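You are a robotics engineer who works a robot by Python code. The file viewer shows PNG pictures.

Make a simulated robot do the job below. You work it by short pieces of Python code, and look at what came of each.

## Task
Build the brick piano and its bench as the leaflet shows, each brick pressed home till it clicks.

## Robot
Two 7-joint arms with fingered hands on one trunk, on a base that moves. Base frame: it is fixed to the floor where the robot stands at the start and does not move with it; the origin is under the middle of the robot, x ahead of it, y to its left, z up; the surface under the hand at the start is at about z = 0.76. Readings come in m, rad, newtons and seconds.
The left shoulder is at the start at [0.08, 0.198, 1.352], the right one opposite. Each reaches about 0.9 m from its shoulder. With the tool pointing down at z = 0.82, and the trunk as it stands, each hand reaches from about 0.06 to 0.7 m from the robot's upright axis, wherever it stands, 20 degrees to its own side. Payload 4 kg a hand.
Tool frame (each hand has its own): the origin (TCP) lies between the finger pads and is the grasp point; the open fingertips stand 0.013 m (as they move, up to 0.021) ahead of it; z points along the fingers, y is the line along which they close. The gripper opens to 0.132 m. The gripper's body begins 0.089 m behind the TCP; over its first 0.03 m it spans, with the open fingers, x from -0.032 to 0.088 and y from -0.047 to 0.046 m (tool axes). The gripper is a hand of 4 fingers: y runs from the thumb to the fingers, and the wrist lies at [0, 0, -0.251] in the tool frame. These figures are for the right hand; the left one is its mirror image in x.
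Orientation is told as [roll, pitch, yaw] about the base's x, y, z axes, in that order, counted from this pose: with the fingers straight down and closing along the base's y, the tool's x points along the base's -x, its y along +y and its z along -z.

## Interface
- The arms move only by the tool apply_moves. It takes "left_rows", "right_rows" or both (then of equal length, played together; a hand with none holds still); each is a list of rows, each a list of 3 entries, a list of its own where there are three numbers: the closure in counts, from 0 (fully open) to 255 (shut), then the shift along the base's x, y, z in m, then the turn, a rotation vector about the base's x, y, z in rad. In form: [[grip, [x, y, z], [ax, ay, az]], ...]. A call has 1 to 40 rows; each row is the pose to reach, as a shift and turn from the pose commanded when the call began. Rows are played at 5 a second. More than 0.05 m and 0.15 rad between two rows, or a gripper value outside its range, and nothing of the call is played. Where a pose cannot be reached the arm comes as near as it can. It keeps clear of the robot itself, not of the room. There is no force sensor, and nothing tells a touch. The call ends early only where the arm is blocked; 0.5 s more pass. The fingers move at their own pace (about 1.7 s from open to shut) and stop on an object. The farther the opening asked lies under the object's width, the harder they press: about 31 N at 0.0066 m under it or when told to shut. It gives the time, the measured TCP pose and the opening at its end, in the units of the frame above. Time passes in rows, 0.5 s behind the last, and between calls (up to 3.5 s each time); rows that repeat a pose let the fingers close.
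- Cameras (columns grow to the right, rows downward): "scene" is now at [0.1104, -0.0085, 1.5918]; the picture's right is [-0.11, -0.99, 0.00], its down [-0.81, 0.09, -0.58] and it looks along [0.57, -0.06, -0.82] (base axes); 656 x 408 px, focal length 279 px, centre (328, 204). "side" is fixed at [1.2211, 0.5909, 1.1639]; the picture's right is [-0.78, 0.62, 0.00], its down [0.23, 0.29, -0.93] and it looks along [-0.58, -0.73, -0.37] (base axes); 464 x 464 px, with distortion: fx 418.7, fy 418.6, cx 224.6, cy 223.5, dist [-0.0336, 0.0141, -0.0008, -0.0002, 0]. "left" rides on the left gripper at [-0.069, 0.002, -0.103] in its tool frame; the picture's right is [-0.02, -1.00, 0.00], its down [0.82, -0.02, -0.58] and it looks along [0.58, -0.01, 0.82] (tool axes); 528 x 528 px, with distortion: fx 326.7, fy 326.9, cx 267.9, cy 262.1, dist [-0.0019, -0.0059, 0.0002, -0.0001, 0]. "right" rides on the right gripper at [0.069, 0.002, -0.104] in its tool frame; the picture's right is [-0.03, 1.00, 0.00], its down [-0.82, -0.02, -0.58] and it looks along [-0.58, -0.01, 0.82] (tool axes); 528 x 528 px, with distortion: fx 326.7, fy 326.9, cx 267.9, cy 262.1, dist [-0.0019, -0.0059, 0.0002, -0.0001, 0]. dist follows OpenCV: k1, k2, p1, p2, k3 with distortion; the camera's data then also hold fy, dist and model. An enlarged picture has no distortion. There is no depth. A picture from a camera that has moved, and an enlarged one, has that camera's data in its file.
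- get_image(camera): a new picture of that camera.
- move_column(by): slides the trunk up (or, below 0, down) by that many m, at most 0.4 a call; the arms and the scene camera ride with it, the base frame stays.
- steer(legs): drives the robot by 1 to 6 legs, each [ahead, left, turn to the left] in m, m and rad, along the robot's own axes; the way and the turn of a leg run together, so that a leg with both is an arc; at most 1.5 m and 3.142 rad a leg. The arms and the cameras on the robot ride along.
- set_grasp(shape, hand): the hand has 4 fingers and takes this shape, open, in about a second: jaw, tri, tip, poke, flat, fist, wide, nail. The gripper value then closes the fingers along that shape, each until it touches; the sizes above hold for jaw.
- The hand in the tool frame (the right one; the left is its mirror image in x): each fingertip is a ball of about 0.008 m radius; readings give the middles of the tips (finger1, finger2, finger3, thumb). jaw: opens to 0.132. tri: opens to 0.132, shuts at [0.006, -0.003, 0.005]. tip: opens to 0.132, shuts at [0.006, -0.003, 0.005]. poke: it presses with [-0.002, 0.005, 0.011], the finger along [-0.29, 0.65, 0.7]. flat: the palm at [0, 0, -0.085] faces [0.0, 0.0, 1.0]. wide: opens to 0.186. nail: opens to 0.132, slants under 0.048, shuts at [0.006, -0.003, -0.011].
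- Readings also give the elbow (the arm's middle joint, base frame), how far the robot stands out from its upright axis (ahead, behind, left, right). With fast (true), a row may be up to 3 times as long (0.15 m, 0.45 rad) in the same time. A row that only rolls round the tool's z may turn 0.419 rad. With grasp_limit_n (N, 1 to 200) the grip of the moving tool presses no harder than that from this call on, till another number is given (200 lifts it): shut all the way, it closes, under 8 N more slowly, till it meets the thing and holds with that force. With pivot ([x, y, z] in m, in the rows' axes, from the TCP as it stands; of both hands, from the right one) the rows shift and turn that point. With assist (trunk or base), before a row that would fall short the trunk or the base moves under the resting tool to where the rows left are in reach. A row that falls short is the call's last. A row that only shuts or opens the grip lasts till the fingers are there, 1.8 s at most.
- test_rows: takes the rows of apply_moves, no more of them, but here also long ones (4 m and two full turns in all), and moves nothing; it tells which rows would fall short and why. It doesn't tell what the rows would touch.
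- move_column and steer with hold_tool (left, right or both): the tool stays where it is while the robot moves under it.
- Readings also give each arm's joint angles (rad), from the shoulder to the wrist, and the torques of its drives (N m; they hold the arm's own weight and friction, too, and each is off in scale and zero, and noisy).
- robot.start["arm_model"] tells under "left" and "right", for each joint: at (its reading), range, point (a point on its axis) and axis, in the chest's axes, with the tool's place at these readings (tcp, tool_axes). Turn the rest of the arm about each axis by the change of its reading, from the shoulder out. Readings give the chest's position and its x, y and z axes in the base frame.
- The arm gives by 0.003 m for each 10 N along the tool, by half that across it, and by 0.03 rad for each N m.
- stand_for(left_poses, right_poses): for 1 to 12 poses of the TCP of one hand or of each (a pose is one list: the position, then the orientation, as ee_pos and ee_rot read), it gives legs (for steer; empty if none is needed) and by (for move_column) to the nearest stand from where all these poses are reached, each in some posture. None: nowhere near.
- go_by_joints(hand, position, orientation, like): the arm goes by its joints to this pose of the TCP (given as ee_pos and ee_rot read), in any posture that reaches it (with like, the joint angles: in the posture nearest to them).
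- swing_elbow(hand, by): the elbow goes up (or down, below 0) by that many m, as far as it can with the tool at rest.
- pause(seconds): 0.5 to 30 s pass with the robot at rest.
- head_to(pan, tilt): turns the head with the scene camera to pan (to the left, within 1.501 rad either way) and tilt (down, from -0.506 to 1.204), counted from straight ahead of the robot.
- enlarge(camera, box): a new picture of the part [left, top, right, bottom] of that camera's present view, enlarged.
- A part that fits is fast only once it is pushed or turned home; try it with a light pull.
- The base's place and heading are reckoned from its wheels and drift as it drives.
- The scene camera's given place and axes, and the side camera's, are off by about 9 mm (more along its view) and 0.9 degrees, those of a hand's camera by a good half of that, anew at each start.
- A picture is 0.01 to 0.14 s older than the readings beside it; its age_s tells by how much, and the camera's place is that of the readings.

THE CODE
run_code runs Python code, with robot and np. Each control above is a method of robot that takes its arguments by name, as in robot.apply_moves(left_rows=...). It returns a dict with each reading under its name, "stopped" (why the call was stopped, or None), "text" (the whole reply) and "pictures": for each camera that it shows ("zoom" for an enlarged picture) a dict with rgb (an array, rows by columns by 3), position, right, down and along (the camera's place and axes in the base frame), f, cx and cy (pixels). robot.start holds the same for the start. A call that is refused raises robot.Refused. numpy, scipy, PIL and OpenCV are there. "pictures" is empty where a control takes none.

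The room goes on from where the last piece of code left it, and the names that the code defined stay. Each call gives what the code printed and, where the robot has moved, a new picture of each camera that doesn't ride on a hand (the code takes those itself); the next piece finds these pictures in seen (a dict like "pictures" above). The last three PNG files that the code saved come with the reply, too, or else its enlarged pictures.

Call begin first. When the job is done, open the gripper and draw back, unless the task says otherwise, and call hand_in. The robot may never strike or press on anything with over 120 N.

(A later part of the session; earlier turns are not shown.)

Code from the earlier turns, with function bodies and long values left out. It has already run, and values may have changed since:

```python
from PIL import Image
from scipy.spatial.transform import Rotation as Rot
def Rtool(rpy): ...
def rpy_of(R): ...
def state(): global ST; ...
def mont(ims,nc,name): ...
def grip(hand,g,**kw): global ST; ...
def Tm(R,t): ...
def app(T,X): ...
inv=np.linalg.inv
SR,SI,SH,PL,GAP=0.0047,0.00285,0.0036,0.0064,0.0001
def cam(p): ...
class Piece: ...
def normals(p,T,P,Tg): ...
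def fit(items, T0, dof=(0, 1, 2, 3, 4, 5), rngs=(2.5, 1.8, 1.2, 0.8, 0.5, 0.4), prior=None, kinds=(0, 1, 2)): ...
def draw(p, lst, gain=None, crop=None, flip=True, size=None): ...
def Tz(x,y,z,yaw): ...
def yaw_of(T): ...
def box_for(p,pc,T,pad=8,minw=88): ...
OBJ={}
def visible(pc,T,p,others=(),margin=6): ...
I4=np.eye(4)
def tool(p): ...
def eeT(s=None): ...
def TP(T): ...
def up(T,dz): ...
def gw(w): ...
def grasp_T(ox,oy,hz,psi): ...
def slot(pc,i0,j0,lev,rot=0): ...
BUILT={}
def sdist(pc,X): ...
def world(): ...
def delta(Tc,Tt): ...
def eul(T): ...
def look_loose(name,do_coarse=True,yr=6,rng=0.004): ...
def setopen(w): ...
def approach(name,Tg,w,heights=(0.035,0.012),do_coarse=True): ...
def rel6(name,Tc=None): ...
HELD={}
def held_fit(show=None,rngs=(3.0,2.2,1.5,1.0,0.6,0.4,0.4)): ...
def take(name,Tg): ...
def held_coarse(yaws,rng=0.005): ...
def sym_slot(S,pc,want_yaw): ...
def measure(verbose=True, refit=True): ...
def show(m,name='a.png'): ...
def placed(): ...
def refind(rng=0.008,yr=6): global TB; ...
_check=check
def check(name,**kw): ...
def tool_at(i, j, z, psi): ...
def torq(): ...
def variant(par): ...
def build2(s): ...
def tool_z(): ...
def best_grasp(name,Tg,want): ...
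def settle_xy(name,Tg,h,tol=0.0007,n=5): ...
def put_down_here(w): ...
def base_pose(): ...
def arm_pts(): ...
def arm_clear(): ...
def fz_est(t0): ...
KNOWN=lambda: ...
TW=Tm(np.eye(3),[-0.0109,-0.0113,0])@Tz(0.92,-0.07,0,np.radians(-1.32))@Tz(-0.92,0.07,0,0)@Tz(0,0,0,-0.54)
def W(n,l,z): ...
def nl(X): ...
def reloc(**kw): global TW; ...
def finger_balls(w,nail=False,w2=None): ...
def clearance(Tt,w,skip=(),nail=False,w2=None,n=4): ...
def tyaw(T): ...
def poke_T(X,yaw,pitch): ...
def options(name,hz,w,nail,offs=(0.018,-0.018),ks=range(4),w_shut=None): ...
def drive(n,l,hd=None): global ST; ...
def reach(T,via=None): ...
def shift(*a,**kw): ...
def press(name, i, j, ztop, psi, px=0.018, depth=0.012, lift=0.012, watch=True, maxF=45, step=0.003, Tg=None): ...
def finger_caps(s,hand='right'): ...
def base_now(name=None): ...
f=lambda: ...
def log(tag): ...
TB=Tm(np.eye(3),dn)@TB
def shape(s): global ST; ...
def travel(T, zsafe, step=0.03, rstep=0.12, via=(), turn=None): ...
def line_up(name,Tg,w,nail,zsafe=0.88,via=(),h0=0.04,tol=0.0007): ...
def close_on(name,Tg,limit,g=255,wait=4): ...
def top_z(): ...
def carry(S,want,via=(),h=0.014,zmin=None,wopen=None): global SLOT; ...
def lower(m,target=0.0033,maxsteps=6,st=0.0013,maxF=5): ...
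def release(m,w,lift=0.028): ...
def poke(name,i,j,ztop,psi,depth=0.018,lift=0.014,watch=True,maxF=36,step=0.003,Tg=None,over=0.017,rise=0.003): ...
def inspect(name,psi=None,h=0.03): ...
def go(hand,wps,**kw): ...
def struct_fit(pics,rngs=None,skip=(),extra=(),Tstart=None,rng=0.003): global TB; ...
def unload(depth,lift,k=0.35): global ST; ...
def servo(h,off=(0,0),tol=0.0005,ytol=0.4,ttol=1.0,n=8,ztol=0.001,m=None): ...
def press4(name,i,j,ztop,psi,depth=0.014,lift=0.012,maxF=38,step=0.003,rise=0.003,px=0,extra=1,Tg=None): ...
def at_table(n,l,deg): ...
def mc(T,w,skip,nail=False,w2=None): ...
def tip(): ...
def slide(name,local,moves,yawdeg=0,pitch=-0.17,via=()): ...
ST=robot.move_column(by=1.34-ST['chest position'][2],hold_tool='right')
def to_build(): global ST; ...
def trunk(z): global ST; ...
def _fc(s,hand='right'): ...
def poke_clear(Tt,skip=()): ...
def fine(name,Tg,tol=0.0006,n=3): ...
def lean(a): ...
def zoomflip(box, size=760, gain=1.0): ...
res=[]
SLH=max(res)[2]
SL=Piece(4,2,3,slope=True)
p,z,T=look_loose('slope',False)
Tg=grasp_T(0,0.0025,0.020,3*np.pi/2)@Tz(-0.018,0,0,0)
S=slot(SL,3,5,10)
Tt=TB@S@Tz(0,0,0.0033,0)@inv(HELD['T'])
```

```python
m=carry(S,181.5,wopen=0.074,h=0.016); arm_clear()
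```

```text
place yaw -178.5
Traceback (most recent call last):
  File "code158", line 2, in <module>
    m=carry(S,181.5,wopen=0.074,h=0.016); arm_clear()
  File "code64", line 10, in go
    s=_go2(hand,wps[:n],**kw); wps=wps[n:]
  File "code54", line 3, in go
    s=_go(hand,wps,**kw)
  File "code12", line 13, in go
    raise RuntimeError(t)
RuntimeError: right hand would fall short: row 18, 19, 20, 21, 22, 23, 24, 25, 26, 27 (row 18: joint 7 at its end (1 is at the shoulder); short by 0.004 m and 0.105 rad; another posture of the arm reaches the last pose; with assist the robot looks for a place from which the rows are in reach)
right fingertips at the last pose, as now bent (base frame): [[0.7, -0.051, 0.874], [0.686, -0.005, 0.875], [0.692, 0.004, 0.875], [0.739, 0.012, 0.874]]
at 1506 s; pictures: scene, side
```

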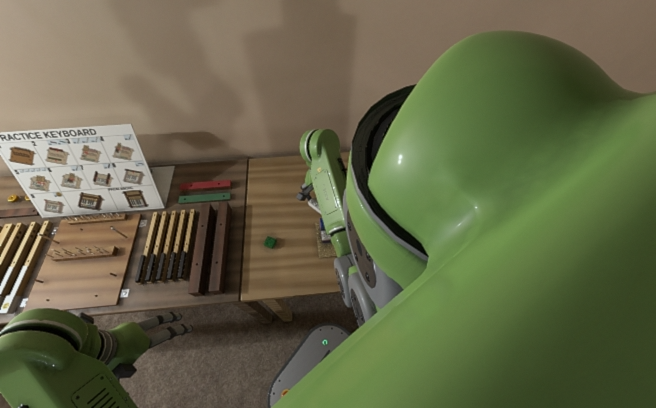

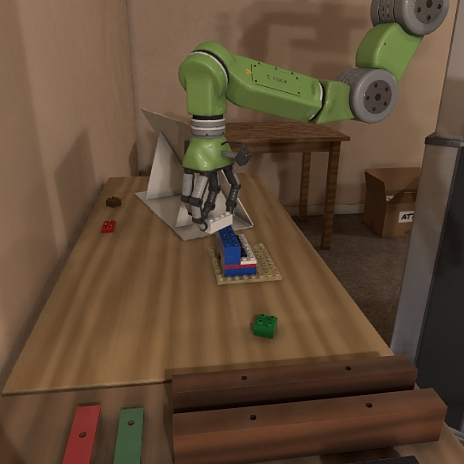

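```python
state(); print(tyaw(eeT()),nl(eeT()[:3,3]),eeT()[2,3],ST['right_joint angles']); held_fit()
pos=W(0.70,0.43,0.895)
for y in (0,60,120,178):
    go('right',[TP(Tm(Rtool([0,0,yaw_of(TW)+np.radians(y)]),pos))],step=0.02,rstep=0.11)
state(); print(tyaw(eeT()),nl(eeT()[:3,3]),eeT()[2,3],ST['right_joint angles']); held_fit()
```

```text
-45.9 [0.671 0.42 ] 0.8913 [0.621, -0.173, 0.433, 1.567, 2.29, 2.309, 1.71]
held: tool in piece mm [ -0.9  -15.54  19.32] deg [ -0.27  -0.57 -90.09] {'n': 485, 'inl': 0.82, 'med': 0.048} w 0.0384
right pos [0.8101, -0.005, 0.8953] rot [-0.001, 0.004, -0.571] w 0.0384 stopped None
right pos [0.81, -0.0053, 0.895] rot [-0.003, -0.004, 0.477] w 0.0379 stopped None
right pos [0.8098, -0.0053, 0.8948] rot [0.003, 0.0, 1.519] w 0.0379 stopped None
right pos [0.8097, -0.0044, 0.8945] rot [0.004, 0.003, 2.537] w 0.0379 stopped None
178.0 [0.699 0.43 ] 0.8946 [0.609, -0.278, 0.85, 1.152, 2.402, 2.133, -2.072]
held: tool in piece mm [ -1.42 -15.64  19.59] deg [  0.46  -0.33 -90.14] {'n': 489, 'inl': 0.92, 'med': 0.036} w 0.0379
at 1516 s; pictures: scene, side, 4186_zoom.png, 4197_zoom.png
```

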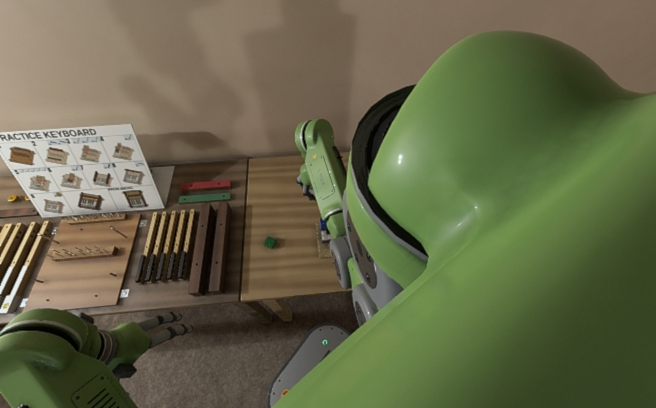

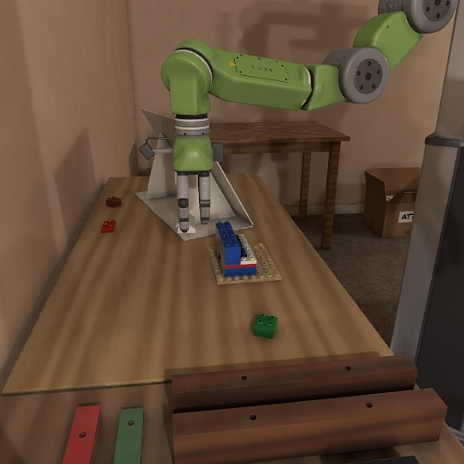

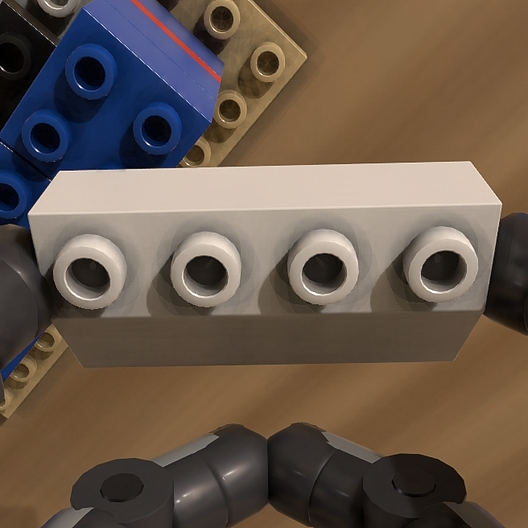

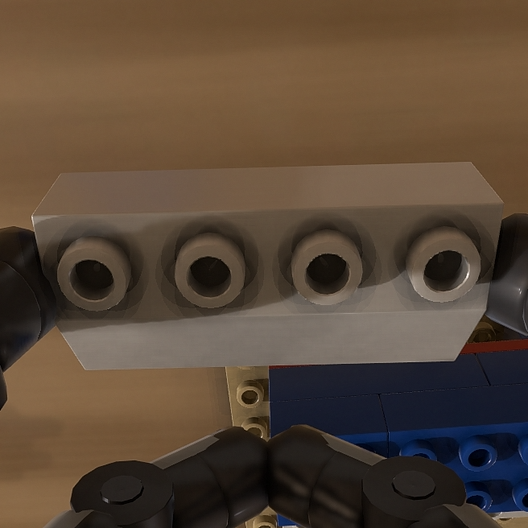

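```python
_travel_old=travel
def travel(T,zsafe,step=0.03,rstep=0.12,via=(),turn=None):
    state(); T0=eeT(); y0=rpy_of(T0[:3,:3])[2]; y1=rpy_of(T[:3,:3])[2]; j7=ST['right_joint angles'][6]
    d=(y1-y0+np.pi)%(2*np.pi)-np.pi
    dy=min((d,d-2*np.pi,d+2*np.pi),key=lambda x:(abs(j7-x)>2.85,abs(x)))
    P0=T0[:3,3].copy(); P1=T[:3,3].copy(); wps=[]
    A=P0.copy(); B=P1.copy(); A[2]=max(A[2],zsafe); B[2]=max(B[2],zsafe)
    if A[2]-P0[2]>0.001: wps.append(TP(Tm(T0[:3,:3],A)))
    pts=[A]+[np.array(v,float) for v in via]+[B]; n=max(1,int(np.ceil(abs(dy)/1.0)))*(len(pts)-1)
    r0=np.array(rpy_of(T0[:3,:3])); r1=np.array(rpy_of(T[:3,:3])); r1[2]=r0[2]+dy
    for k in range(1,n+1):
        s=k/n*(len(pts)-1); i=min(int(s),len(pts)-2); X=pts[i]+(pts[i+1]-pts[i])*(s-i)
        wps.append(TP(Tm(Rtool(r0+(r1-r0)*k/n),X)))
    if B[2]-P1[2]>0.001: wps.append(TP(T))
    return go('right',wps,step=step,rstep=rstep)
Tt=TB@S@Tz(0,0,0.0033,0)@inv(HELD['T'])
print(np.abs(Rtool(rpy_of(Tt[:3,:3]))-Tt[:3,:3]).max())
m=carry(S,181.5,wopen=0.074,h=0.016); arm_clear()
```

```text
6.661338147750939e-16
place yaw -178.5
right pos [0.7036, -0.0098, 0.8807] rot [0.004, -0.011, 2.597] w 0.0379 stopped None
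held: tool in piece mm [ -1.45 -15.67  19.57] deg [  0.44  -0.35 -90.12] {'n': 489, 'inl': 0.94, 'med': 0.038} w 0.0379
refind [ 0.6885 -0.0018  0.7592] -2.1139
off i,j,z mm [-1.55 -2.23 30.74] deg [-0.15  0.3  -0.02] fit 0.79 0.94 base [ 0.6885 -0.0023  0.7589] -2.113 tcp-in-piece [ -1.5 -15.7  19.6]
clearance held [('b22b', 1.9), ('b22d', 2.8), ('b24a', 7.6), ('b24c', 21.1)] open [('b22d', 2.8), ('b22b', 2.9), ('b24a', 12.3), ('b24c', 21.2)]
off i,j,z mm [ 0.63  1.25 15.04] deg [ 0.16 -0.27 -0.03] fit 0.84 0.93 base [ 0.6896 -0.002   0.7595] -2.1148 tcp-in-piece [ -1.5 -15.7  19.7]
arm axis to leaflet 0.178 seg 6 pts(n,l,z) [[0.324, 0.354, 1.42], [0.232, 0.349, 1.28], [0.312, 0.353, 1.128], [0.619, 0.37, 1.116]]
at 1520 s; pictures: scene, side, a.png
```

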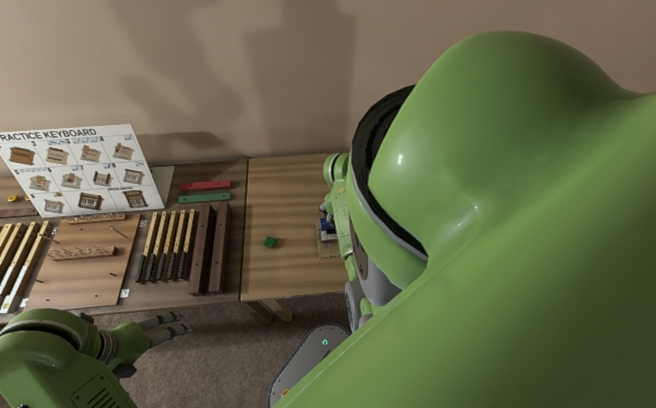

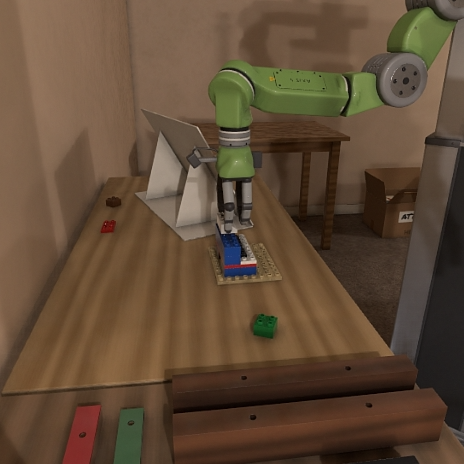

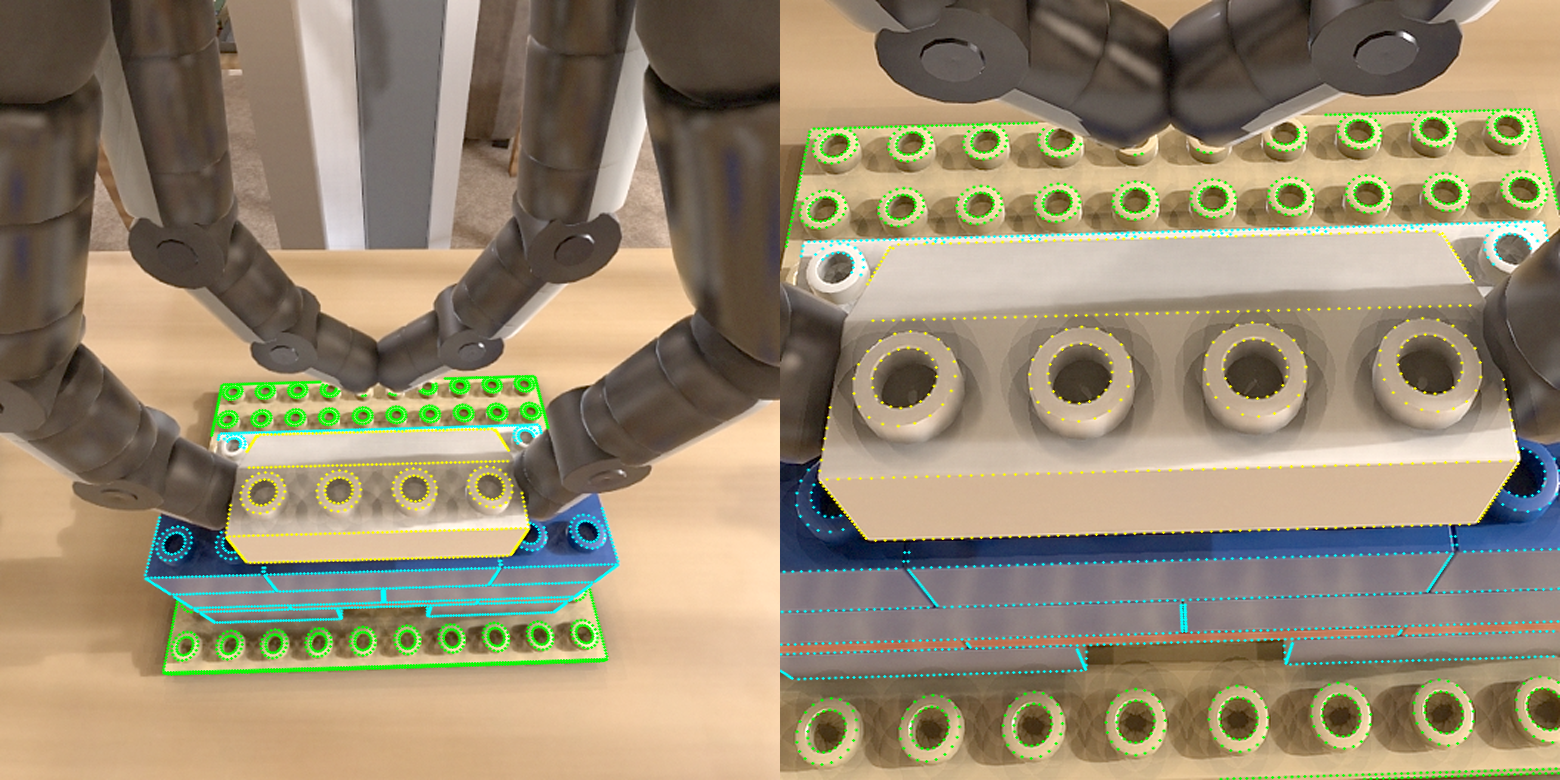

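```python
m=servo(0.0064,m=m,tol=0.0004,ytol=0.4,ttol=1.0)
m=lower(m,maxF=12,target=0.0034)
show(m)
```

```text
off i,j,z mm [-0.1   0.27  6.81] deg [ 0.17 -0.21 -0.02] fit 0.84 0.94 base [ 0.6891 -0.0029  0.7595] -2.1137 tcp-in-piece [ -1.5 -15.7  19.6]
off i,j,z mm [-0.65  0.24  5.02] deg [ 0.14 -0.23 -0.01] fit 0.82 0.93 base [ 0.6883 -0.0022  0.759 ] -2.1128 tcp-in-piece [ -1.5 -15.7  19.6]
   cmd 1.3 F [-0.2  0.3  0.1]
off i,j,z mm [0.62 0.02 4.28] deg [ 0.01 -0.07 -0.09] fit 0.84 0.94 base [ 0.689  -0.0022  0.7595] -2.1147 tcp-in-piece [ -1.3 -15.7  19.5]
   cmd 2.6 F [ 1.1 -0.8 -0.7]
off i,j,z mm [0.04 0.17 3.56] deg [-0.72 -0.07  0.07] fit 0.83 0.94 base [ 0.6894 -0.0029  0.76  ] -2.115 tcp-in-piece [ -1.5 -15.6  18.9]
   cmd 3.9 F [-0.9 -1.5  1.1]
off i,j,z mm [0.02 0.14 3.57] deg [-0.73 -0.18  0.07] fit 0.85 0.92 base [ 0.6894 -0.003   0.7599] -2.1151 tcp-in-piece [ -1.4 -15.8  18.6]
   cmd 5.2 F [-2.1 -0.8  4.7]
off i,j,z mm [0.04 0.16 3.48] deg [-1.17 -0.31  0.09] fit 0.82 0.93 base [ 0.6881 -0.0035  0.7591] -2.1172 tcp-in-piece [ -1.4 -15.8  18.1]
   cmd 6.5 F [-1.5 -1.2  5.4]
off i,j,z mm [0.01 0.12 3.46] deg [-1.44 -0.37  0.09] fit 0.85 0.93 base [ 0.6881 -0.0035  0.7591] -2.1174 tcp-in-piece [ -1.5 -15.7  17.7]
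   cmd 7.8 F [-4.8  1.9 12.6]
at 1526 s; pictures: scene, side, a.png
```

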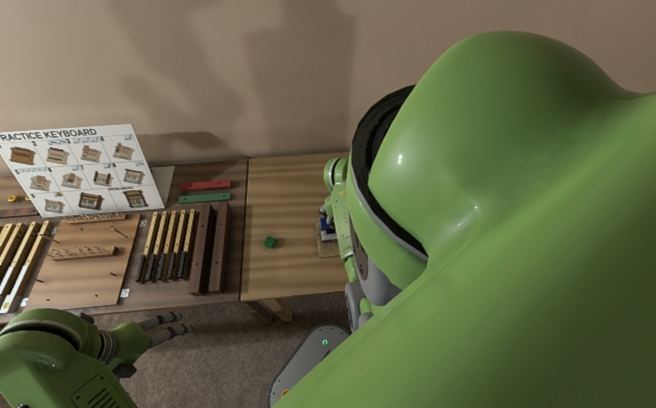

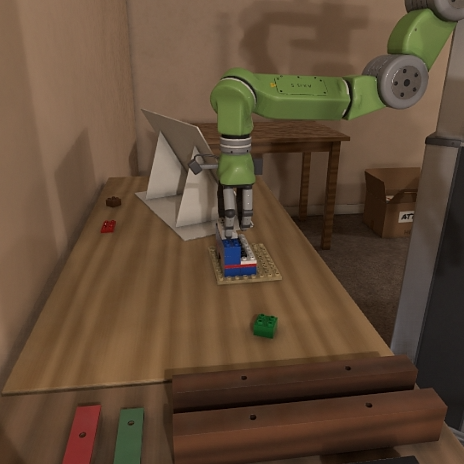

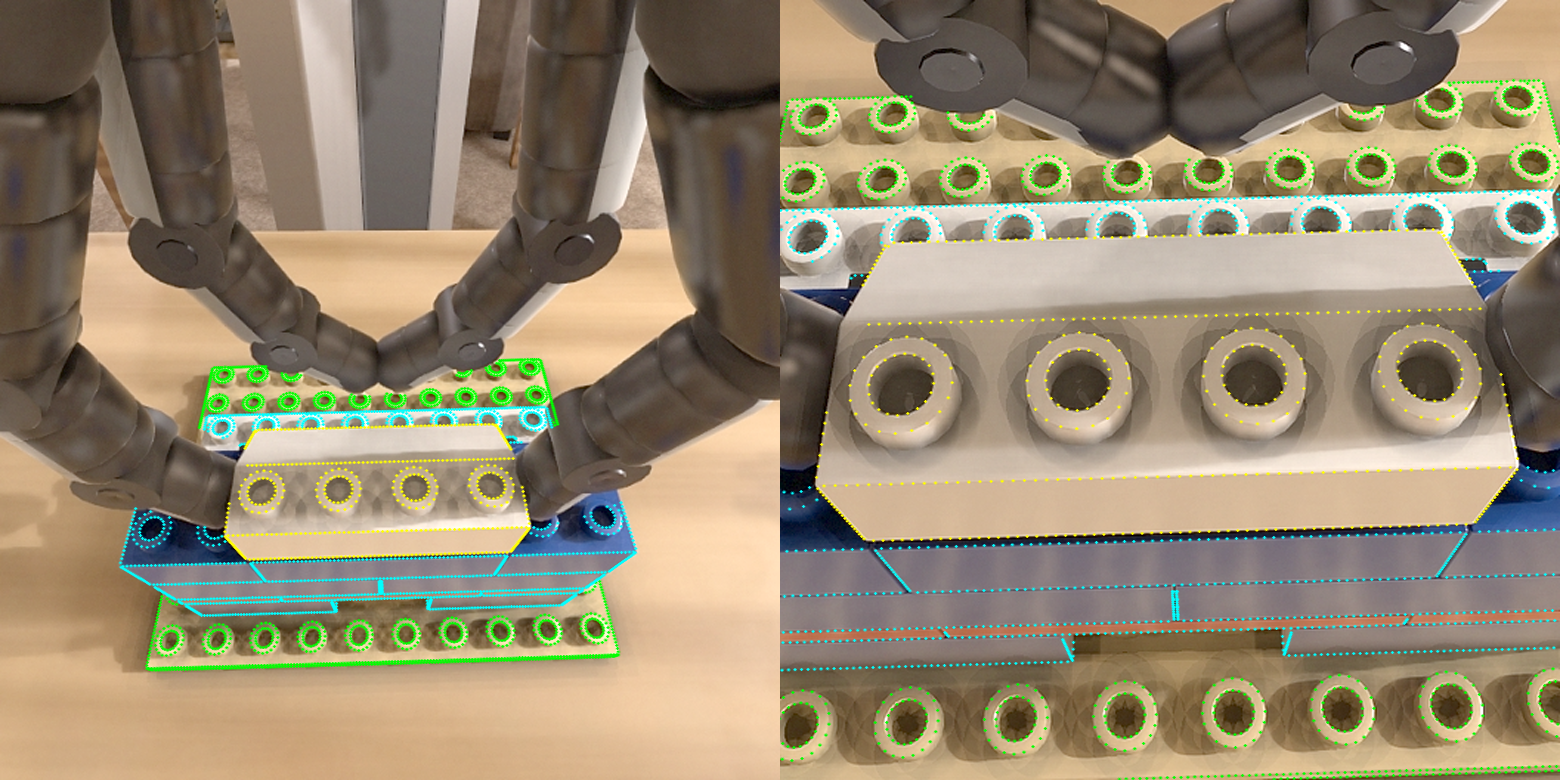

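```python
r=release(m,0.076)
press4('slope',4.5,5.5+3.0/16,PL*14,np.pi,depth=0.027,maxF=52,px=0.018,Tg=Tz(0,0,0.002,0))
m=inspect('slope')
```

```text
refind [ 0.6891 -0.0015  0.7592] -2.1131
slope off i,j,z mm [0.01 0.1  3.54] deg [-1.32 -0.35  0.07] fit 0.79 0.95 base [ 0.689  -0.0021  0.7605] -2.1167
   on-grid fit: z 3.39 deg [-1.46 -0.3  -0.  ] corner gaps [3.62 2.82 3.95 3.15] 0.95
press clearance [('b24a', 19.5), ('b22d', 34.1), ('b22b', 34.1), ('b24b', 38.7)]
press at 4.5 5.6875 left [-0.4  0.2 -7.9] 0.81
   depth 0 F [-2.1  4.8 12.5] tcp over top 21.0
   on-grid fit: z 3.49 deg [-1.59 -0.28 -0.  ] corner gaps [3.77 2.9  4.08 3.2 ] 0.92
   depth 3 F [-1.1  4.  16.8] tcp over top 20.7
   on-grid fit: z 3.38 deg [-2.12 -0.07 -0.  ] corner gaps [3.92 2.76 4.   2.83] 0.92
   depth 6 F [-2.6  3.5 21.5] tcp over top 19.4
   on-grid fit: z 0.65 deg [ 1.15 -0.07  0.01] corner gaps [0.3  0.93 0.37 1.  ] 0.64
   depth 9 F [-0.7  3.6 25.1] tcp over top 19.1
   on-grid fit: z 0.51 deg [ 0.93 -0.29  0.01] corner gaps [0.09 0.6  0.42 0.93] 0.62
   depth 12 F [ 0.4  4.3 29.7] tcp over top 18.2
   on-grid fit: z 0.47 deg [ 0.87 -0.27  0.01] corner gaps [0.08 0.56 0.39 0.86] 0.64
   depth 15 F [ 1.   2.8 32. ] tcp over top 18.0
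   on-grid fit: z 0.66 deg [ 0.6 -0.1 -0. ] corner gaps [0.44 0.77 0.55 0.88] 0.64
   depth 18 F [-2.4  8.  42.4] tcp over top 17.7
   on-grid fit: z 0.59 deg [0.86 0.02 0.  ] corner gaps [0.37 0.84 0.35 0.82] 0.68
   depth 21 F [-4.8 10.  51.1] tcp over top 17.3
   on-grid fit: z 0.3 deg [ 1.12  0.06 -0.01] corner gaps [ 0.03  0.65 -0.04  0.58] 0.65
   depth 24 F [-4.7 10.8 57. ] tcp over top 16.9
   on-grid fit: z 0.01 deg [ 1.14 -0.13 -0.01] corner gaps [-0.37  0.26 -0.23  0.4 ] 0.61
refind [ 0.6883 -0.0017  0.7592] -2.1201
baseplate n,l [0.596 0.367] 1.3
slope off i,j,z mm [0.   0.22 2.37] deg [-2.64  0.06  0.13] fit 0.78 0.64 base [ 0.6863 -0.003   0.76  ] -2.117
   on-grid fit: z 1.89 deg [-2.88  0.19 -0.01] corner gaps [2.79 1.21 2.58 1.  ] 0.6
at 1552 s; pictures: scene, side, a.png
```

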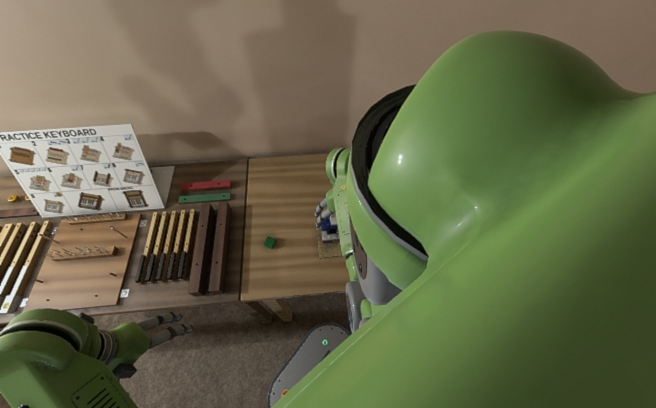

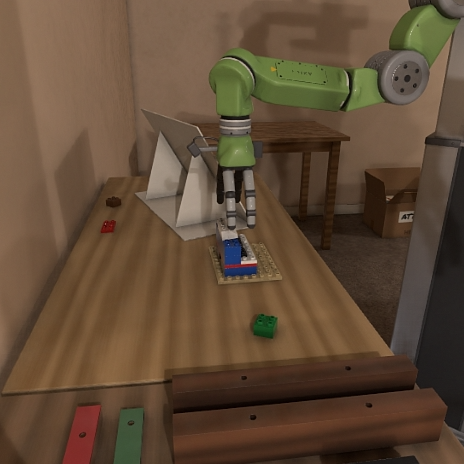

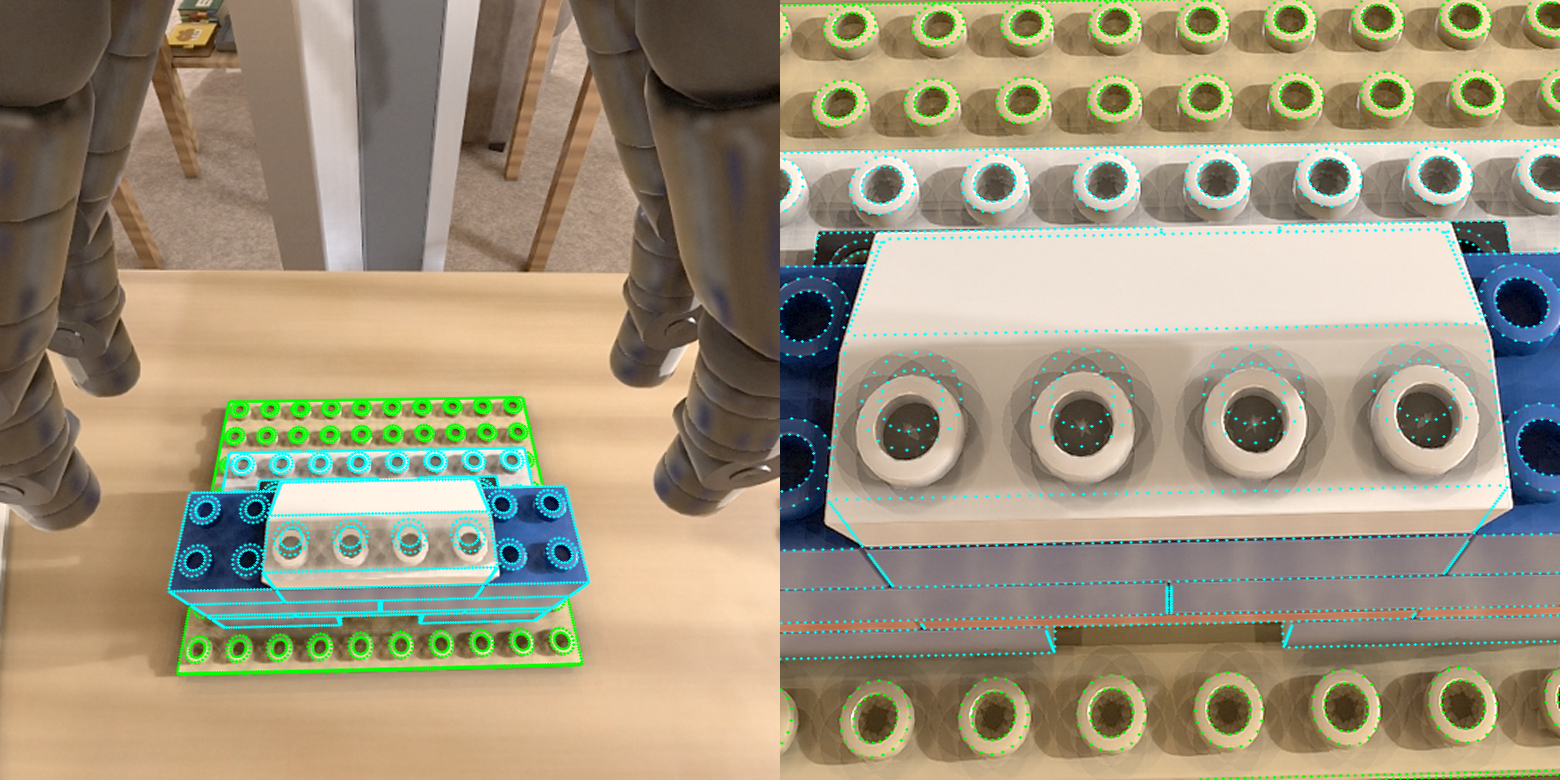

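```python
def tiltT(deg,piv=0.01575):
    return Tz(0,piv,0,0)@Tm(Rot.from_euler('x',np.radians(deg)).as_matrix(),[0,0,0])@Tz(0,-piv,0,0)
for a in (-4,-7,-10):
    m=_check('slope',Tg=tiltT(a),rngs=(1.5,1.0,0.6,0.4,0.4))
    E=inv(m['Ts'])@m['Th']; print('   gaps',(app(E,[[sx*SL.a,sy*SL.b,0] for sx in(-1,1) for sy in(-1,1)])[:,2]*1000).round(2))
zs=robot.enlarge(camera='side',box=[200,205,280,285])['pictures']['zoom']
mont([draw(m['z'],[(SL,inv(cam(m['p']))@m['Th'],(255,0,0))],size=780),np.asarray(Image.fromarray((255*(zs['rgb']/255.)**0.7).astype(np.uint8)).resize((780,780),Image.LANCZOS))],2,'r.png')
```

```text
slope off i,j,z mm [-0.01 -0.02  2.23] deg [-6.88  0.01  0.09] fit 0.79 0.9 base [ 0.6863 -0.003   0.76  ] -2.117
   gaps [4.12 0.35 4.1  0.33]
slope off i,j,z mm [-0.01 -0.02  2.23] deg [-6.89  0.01  0.09] fit 0.79 0.91 base [ 0.6863 -0.003   0.76  ] -2.117
   gaps [4.13 0.35 4.11 0.33]
slope off i,j,z mm [0.01 0.07 2.95] deg [-11.49  -0.02   0.12] fit 0.79 0.56 base [ 0.6863 -0.003   0.76  ] -2.117
   gaps [ 6.08 -0.19  6.1  -0.18]
at 1552 s; pictures: r.png
```

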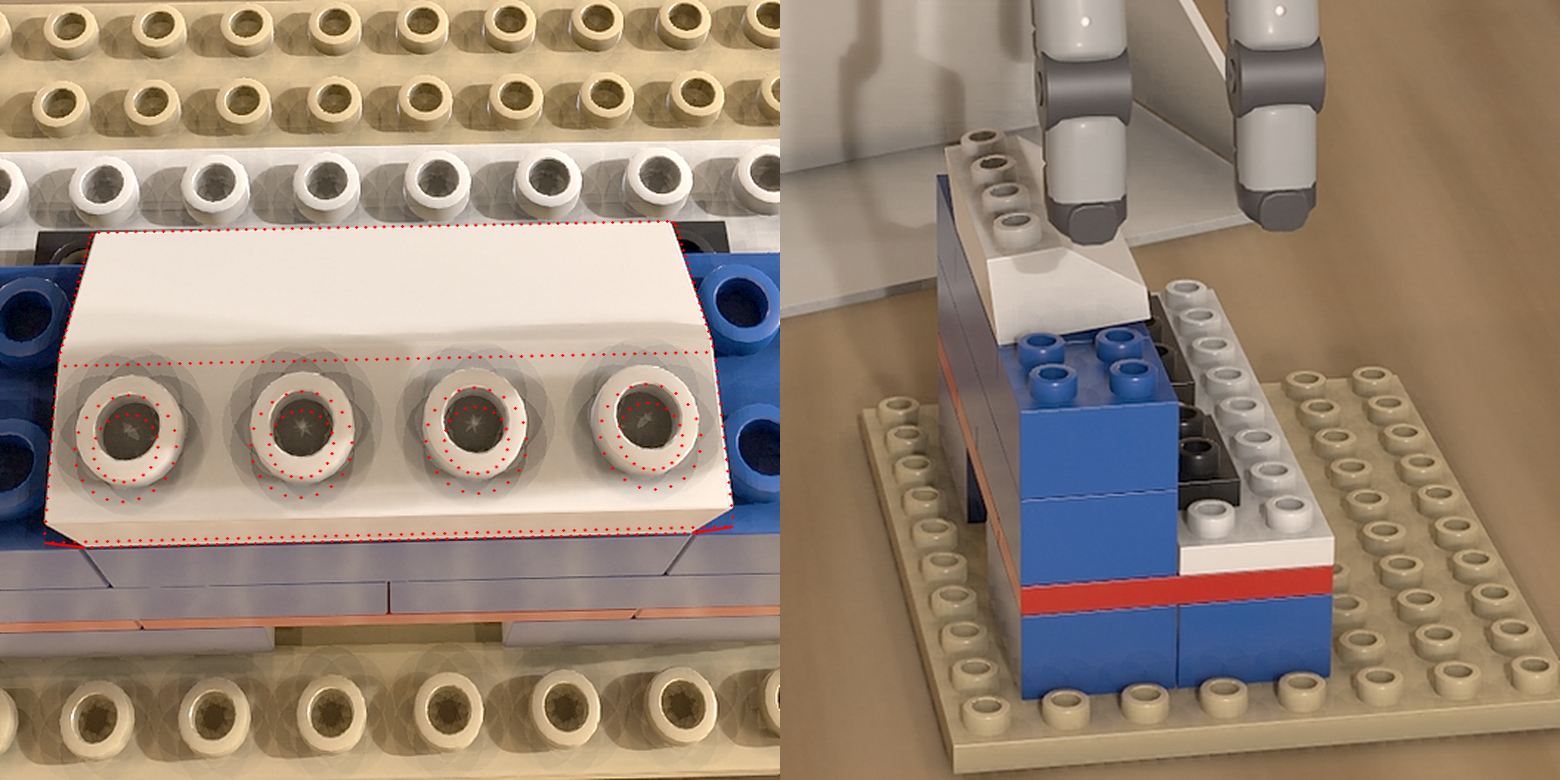

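```python
def gaps(name,E,verbose=True):
    pc=BUILT[name][0]; best=None
    for E0 in E:
        m=_check(name,Tg=E0,rngs=(1.5,1.0,0.6,0.4,0.4),verbose=False)
        if best is None or m['qh']['inl']>best['qh']['inl']: best=m
        if m['qh']['inl']>0.85: break
    m=best; m['E']=inv(m['Ts'])@m['Th']; m['gaps']=app(m['E'],[[sx*pc.a,sy*pc.b,0] for sx in(-1,1) for sy in(-1,1)])[:,2]
    if verbose: print('   gaps',(m['gaps']*1000).round(2),'deg',eul(m['E']),m['qh']['inl'],m['qs']['inl'])
    return m
m=gaps('slope',[tiltT(-7)]); E=m['E']
# height at which a ball at y=-10 mm meets the slanted face
a_,b_=app(E,[[0,0,SL.h],[0,-SL.b,SLH]]); t_=(a_-b_)/np.linalg.norm(a_-b_); nr=np.array([0,-t_[2],t_[1]]); yb=-0.010
zb=(0.0085+nr@a_-nr[1]*yb)/nr[2]; print('ball centre z',zb,nr)
zc=PL*11+zb+0.005
f=lambda: tool_at(4.5,5.5+yb/0.016,zc,np.pi)@Tz(-0.018,0,0,0)
shift([0,0,0.01],step=0.01); shape('jaw'); grip('right',255,grasp_limit_n=200); state()
d,rv=delta(eeT(),up(f(),0.012)); shift([d[0],d[1],0],rv,step=0.005); shift([0,0,d[2]],step=0.005)
for k in range(4):
    m=gaps('slope',[E]); d,rv=delta(m['Tw'],f()); print((d*1000).round(1))
    if np.hypot(*d[:2])<0.0008: break
    shift([d[0]*.8,d[1]*.8,0],hold=2)
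t0=torq(); shift([0,0,d[2]+0.002],step=0.002); tot=-0.002
fw=-TB[:3,1]
for k in range(7):
    shift(np.array([0,0,-0.002])+(fw*0.0004 if k else 0),step=0.001); tot+=0.002; F=fz_est(t0)
    print('depth',round(tot*1000),'F',F,'Fj',round(float(np.array(F)@TB[:3,1]),1),'base',nl(TB[:3,3]))
    m=gaps('slope',[E,I4,tiltT(-3.5)]); E=m['E']
    if m['gaps'].max()<0.0005 or F[2]>30: break
zs=robot.enlarge(camera='side',box=[200,205,280,285])['pictures']['zoom']
mont([draw(m['z'],[(SL,inv(cam(m['p']))@m['Th'],(255,0,0))],size=780),np.asarray(Image.fromarray((255*(zs['rgb']/255.)**0.7).astype(np.uint8)).resize((780,780),Image.LANCZOS))],2,'r.png')
```

```text
gaps [4.11 0.33 4.11 0.33] deg [-6.9   0.    0.09] 0.91 0.79
ball centre z 0.023847265482386575 [ 0.     -0.513   0.8584]
   gaps [4.17 0.3  4.34 0.47] deg [-7.05 -0.15  0.14] 0.86 0.79
[  2.6  -2.3 -12.1]
   gaps [4.   0.24 4.29 0.54] deg [-6.85 -0.27  0.1 ] 0.85 0.76
[  0.7  -0.7 -10.8]
   gaps [4.04 0.31 4.21 0.48] deg [-6.81 -0.16  0.09] 0.83 0.78
[  0.7  -0.8 -10.9]
   gaps [4.02 0.28 4.25 0.51] deg [-6.82 -0.21  0.08] 0.85 0.78
[  0.6   0.3 -12.1]
depth 0 F [-4.7  1.5  9.5] Fj -4.8 base [0.596 0.366]
   gaps [4.03 0.29 4.31 0.58] deg [-6.81 -0.26  0.12] 0.84 0.79
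depth 2 F [0.5 1.6 7.8] Fj -0.4 base [0.597 0.367]
   gaps [4.01 0.26 4.36 0.61] deg [-6.83 -0.32  0.13] 0.85 0.8
depth 4 F [-3.4  1.  12.5] Fj -3.4 base [0.596 0.366]
   gaps [3.98 0.24 4.33 0.59] deg [-6.82 -0.32  0.1 ] 0.85 0.82
depth 6 F [-1.4  1.6 14.4] Fj -2.0 base [0.596 0.365]
   gaps [3.88 0.2  4.23 0.56] deg [-6.7  -0.32  0.09] 0.84 0.84
depth 8 F [-1.5  1.8  3. ] Fj -2.2 base [0.597 0.366]
   gaps [ 1.62  0.05  0.11 -1.46] deg [-2.86  1.36  1.82] 0.6 0.43
depth 10 F [ 0.6 -2.1 -1.7] Fj 1.6 base [0.589 0.362]
   gaps [-0.39 -1.5  -0.2  -1.31] deg [-2.01 -0.17  2.22] 0.49 0.43
at 1571 s; pictures: scene, side, r.png
```

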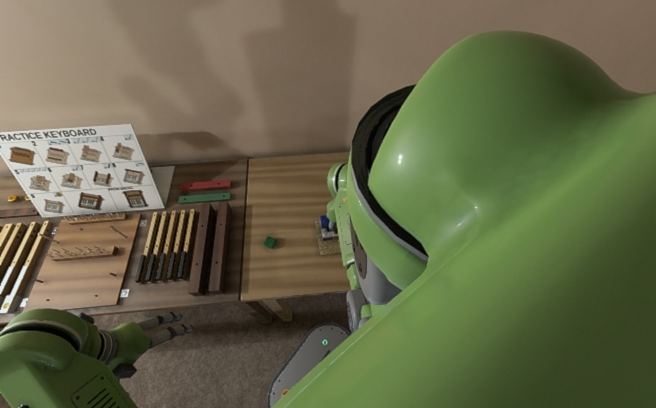

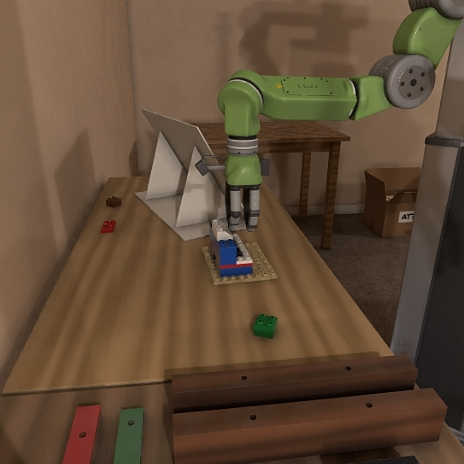

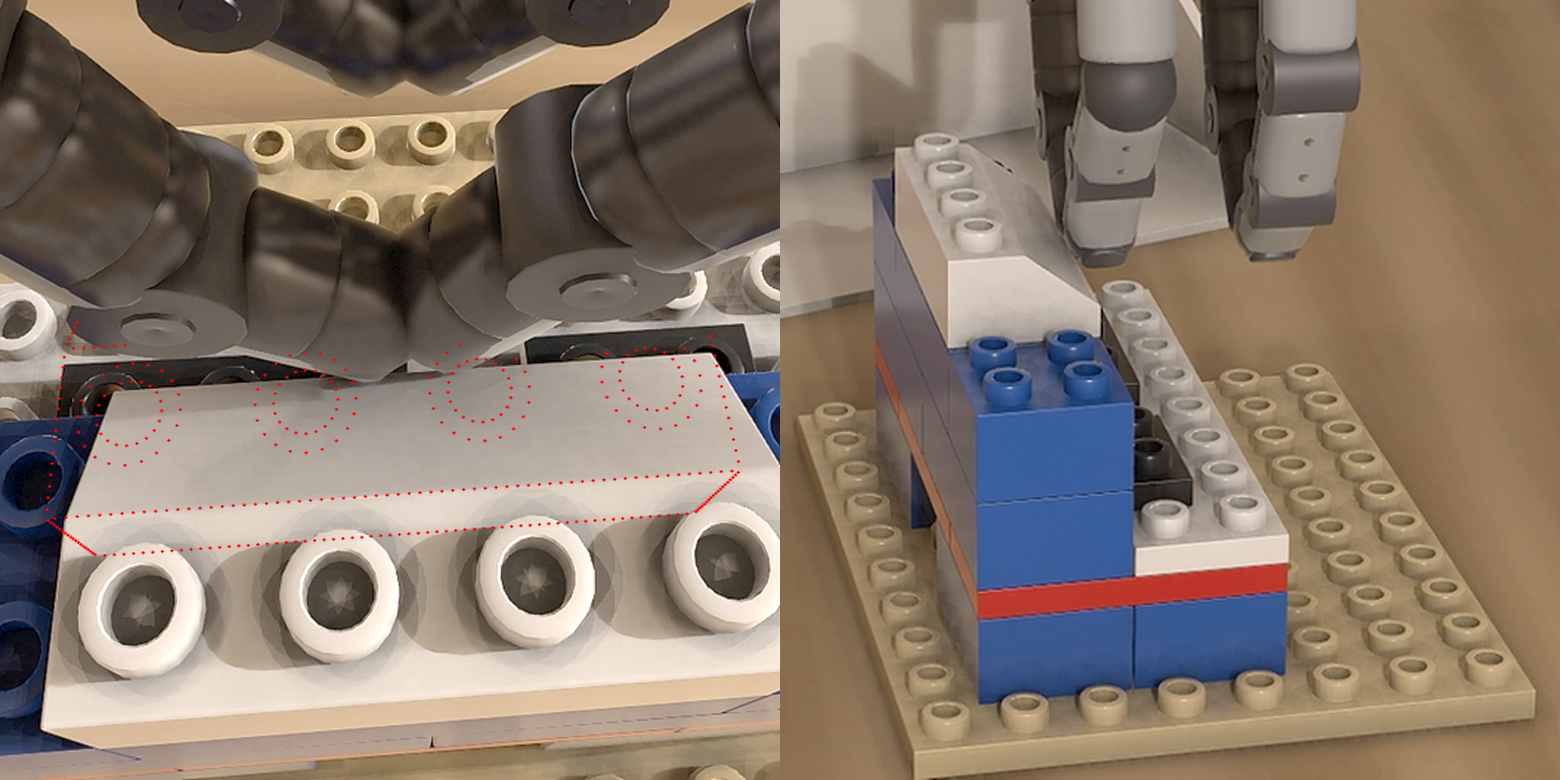

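```python
shift(fw*0.002+np.array([0,0,0.006]),step=0.002); shift([0,0,0.03],step=0.008)
grip('right',0); state()
refind(rng=0.022,yr=6); print('baseplate',nl(TB[:3,3]),np.degrees(yaw_of(TB)-yaw_of(TW))+90)
m=gaps('slope',[I4,tiltT(-3.5),tiltT(-7)]); print('baseplate',nl(TB[:3,3]),np.degrees(yaw_of(TB)-yaw_of(TW))+90)
show(m)
```

```text
refind [ 0.697  -0.0099  0.7592] -2.0657
baseplate [0.608 0.365] 4.383657713685295
   gaps [0.33 0.7  0.66 1.03] deg [ 0.67 -0.29  0.13] 0.88 0.8
baseplate [0.608 0.365] 4.040267859720942
at 1575 s; pictures: scene, side, a.png
```

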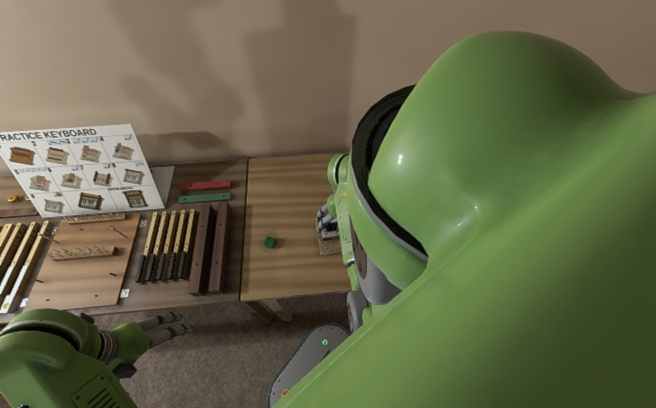

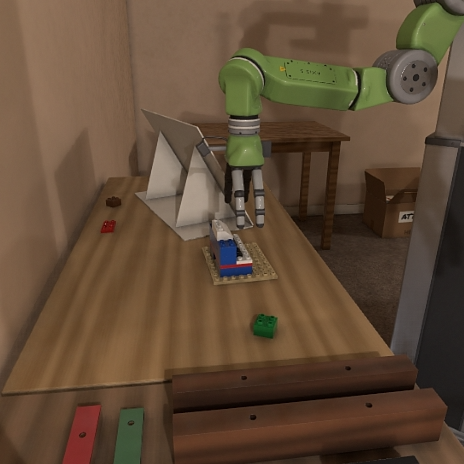

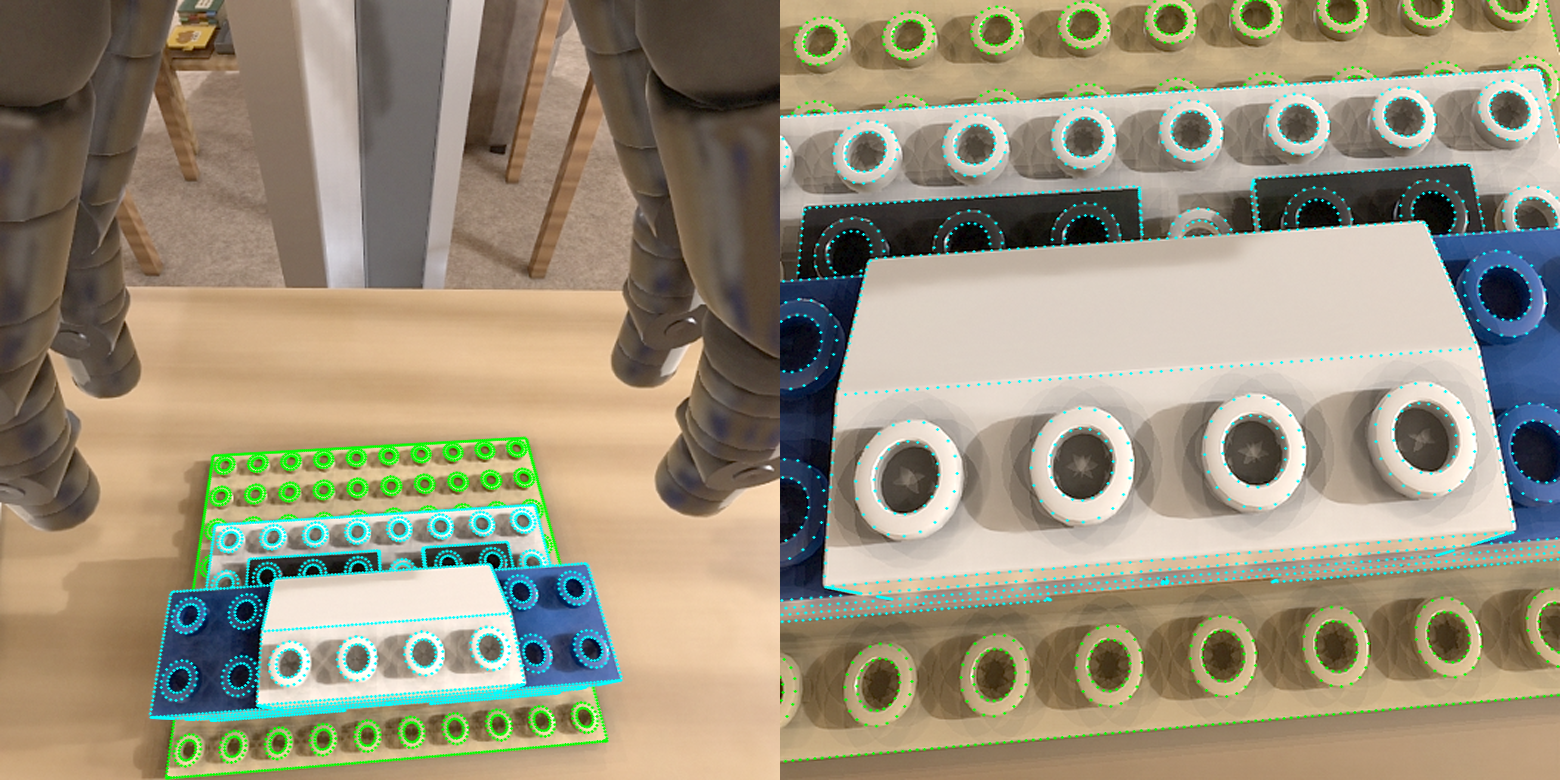

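```python
travel(tool_at(4.5,5.2,PL*14+0.035,0),0.90,step=0.02)
state(); refind(rng=0.008,yr=3)
m=gaps('slope',[I4,tiltT(-3.5)]); m2=check('slope'); show(m2)
```

```text
right pos [0.7134, -0.0177, 0.8981] rot [-0.006, 0.001, 0.268] w 0.1317 stopped None
right pos [0.7203, -0.0252, 0.8837] rot [0.004, 0.0, -0.497] w 0.1317 stopped None
refind [ 0.698  -0.012   0.7592] -2.0717
   gaps [0.21 0.66 0.32 0.77] deg [ 0.81 -0.09  0.17] 0.96 0.83
slope off i,j,z mm [-0.02  0.12  0.48] deg [ 0.79 -0.07  0.18] fit 0.82 0.96 base [ 0.6975 -0.0122  0.7598] -2.0725
   on-grid fit: z 0.63 deg [ 0.61 -0.27 -0.  ] corner gaps [0.31 0.65 0.6  0.94] 0.96
at 1583 s; pictures: scene, side, a.png
```

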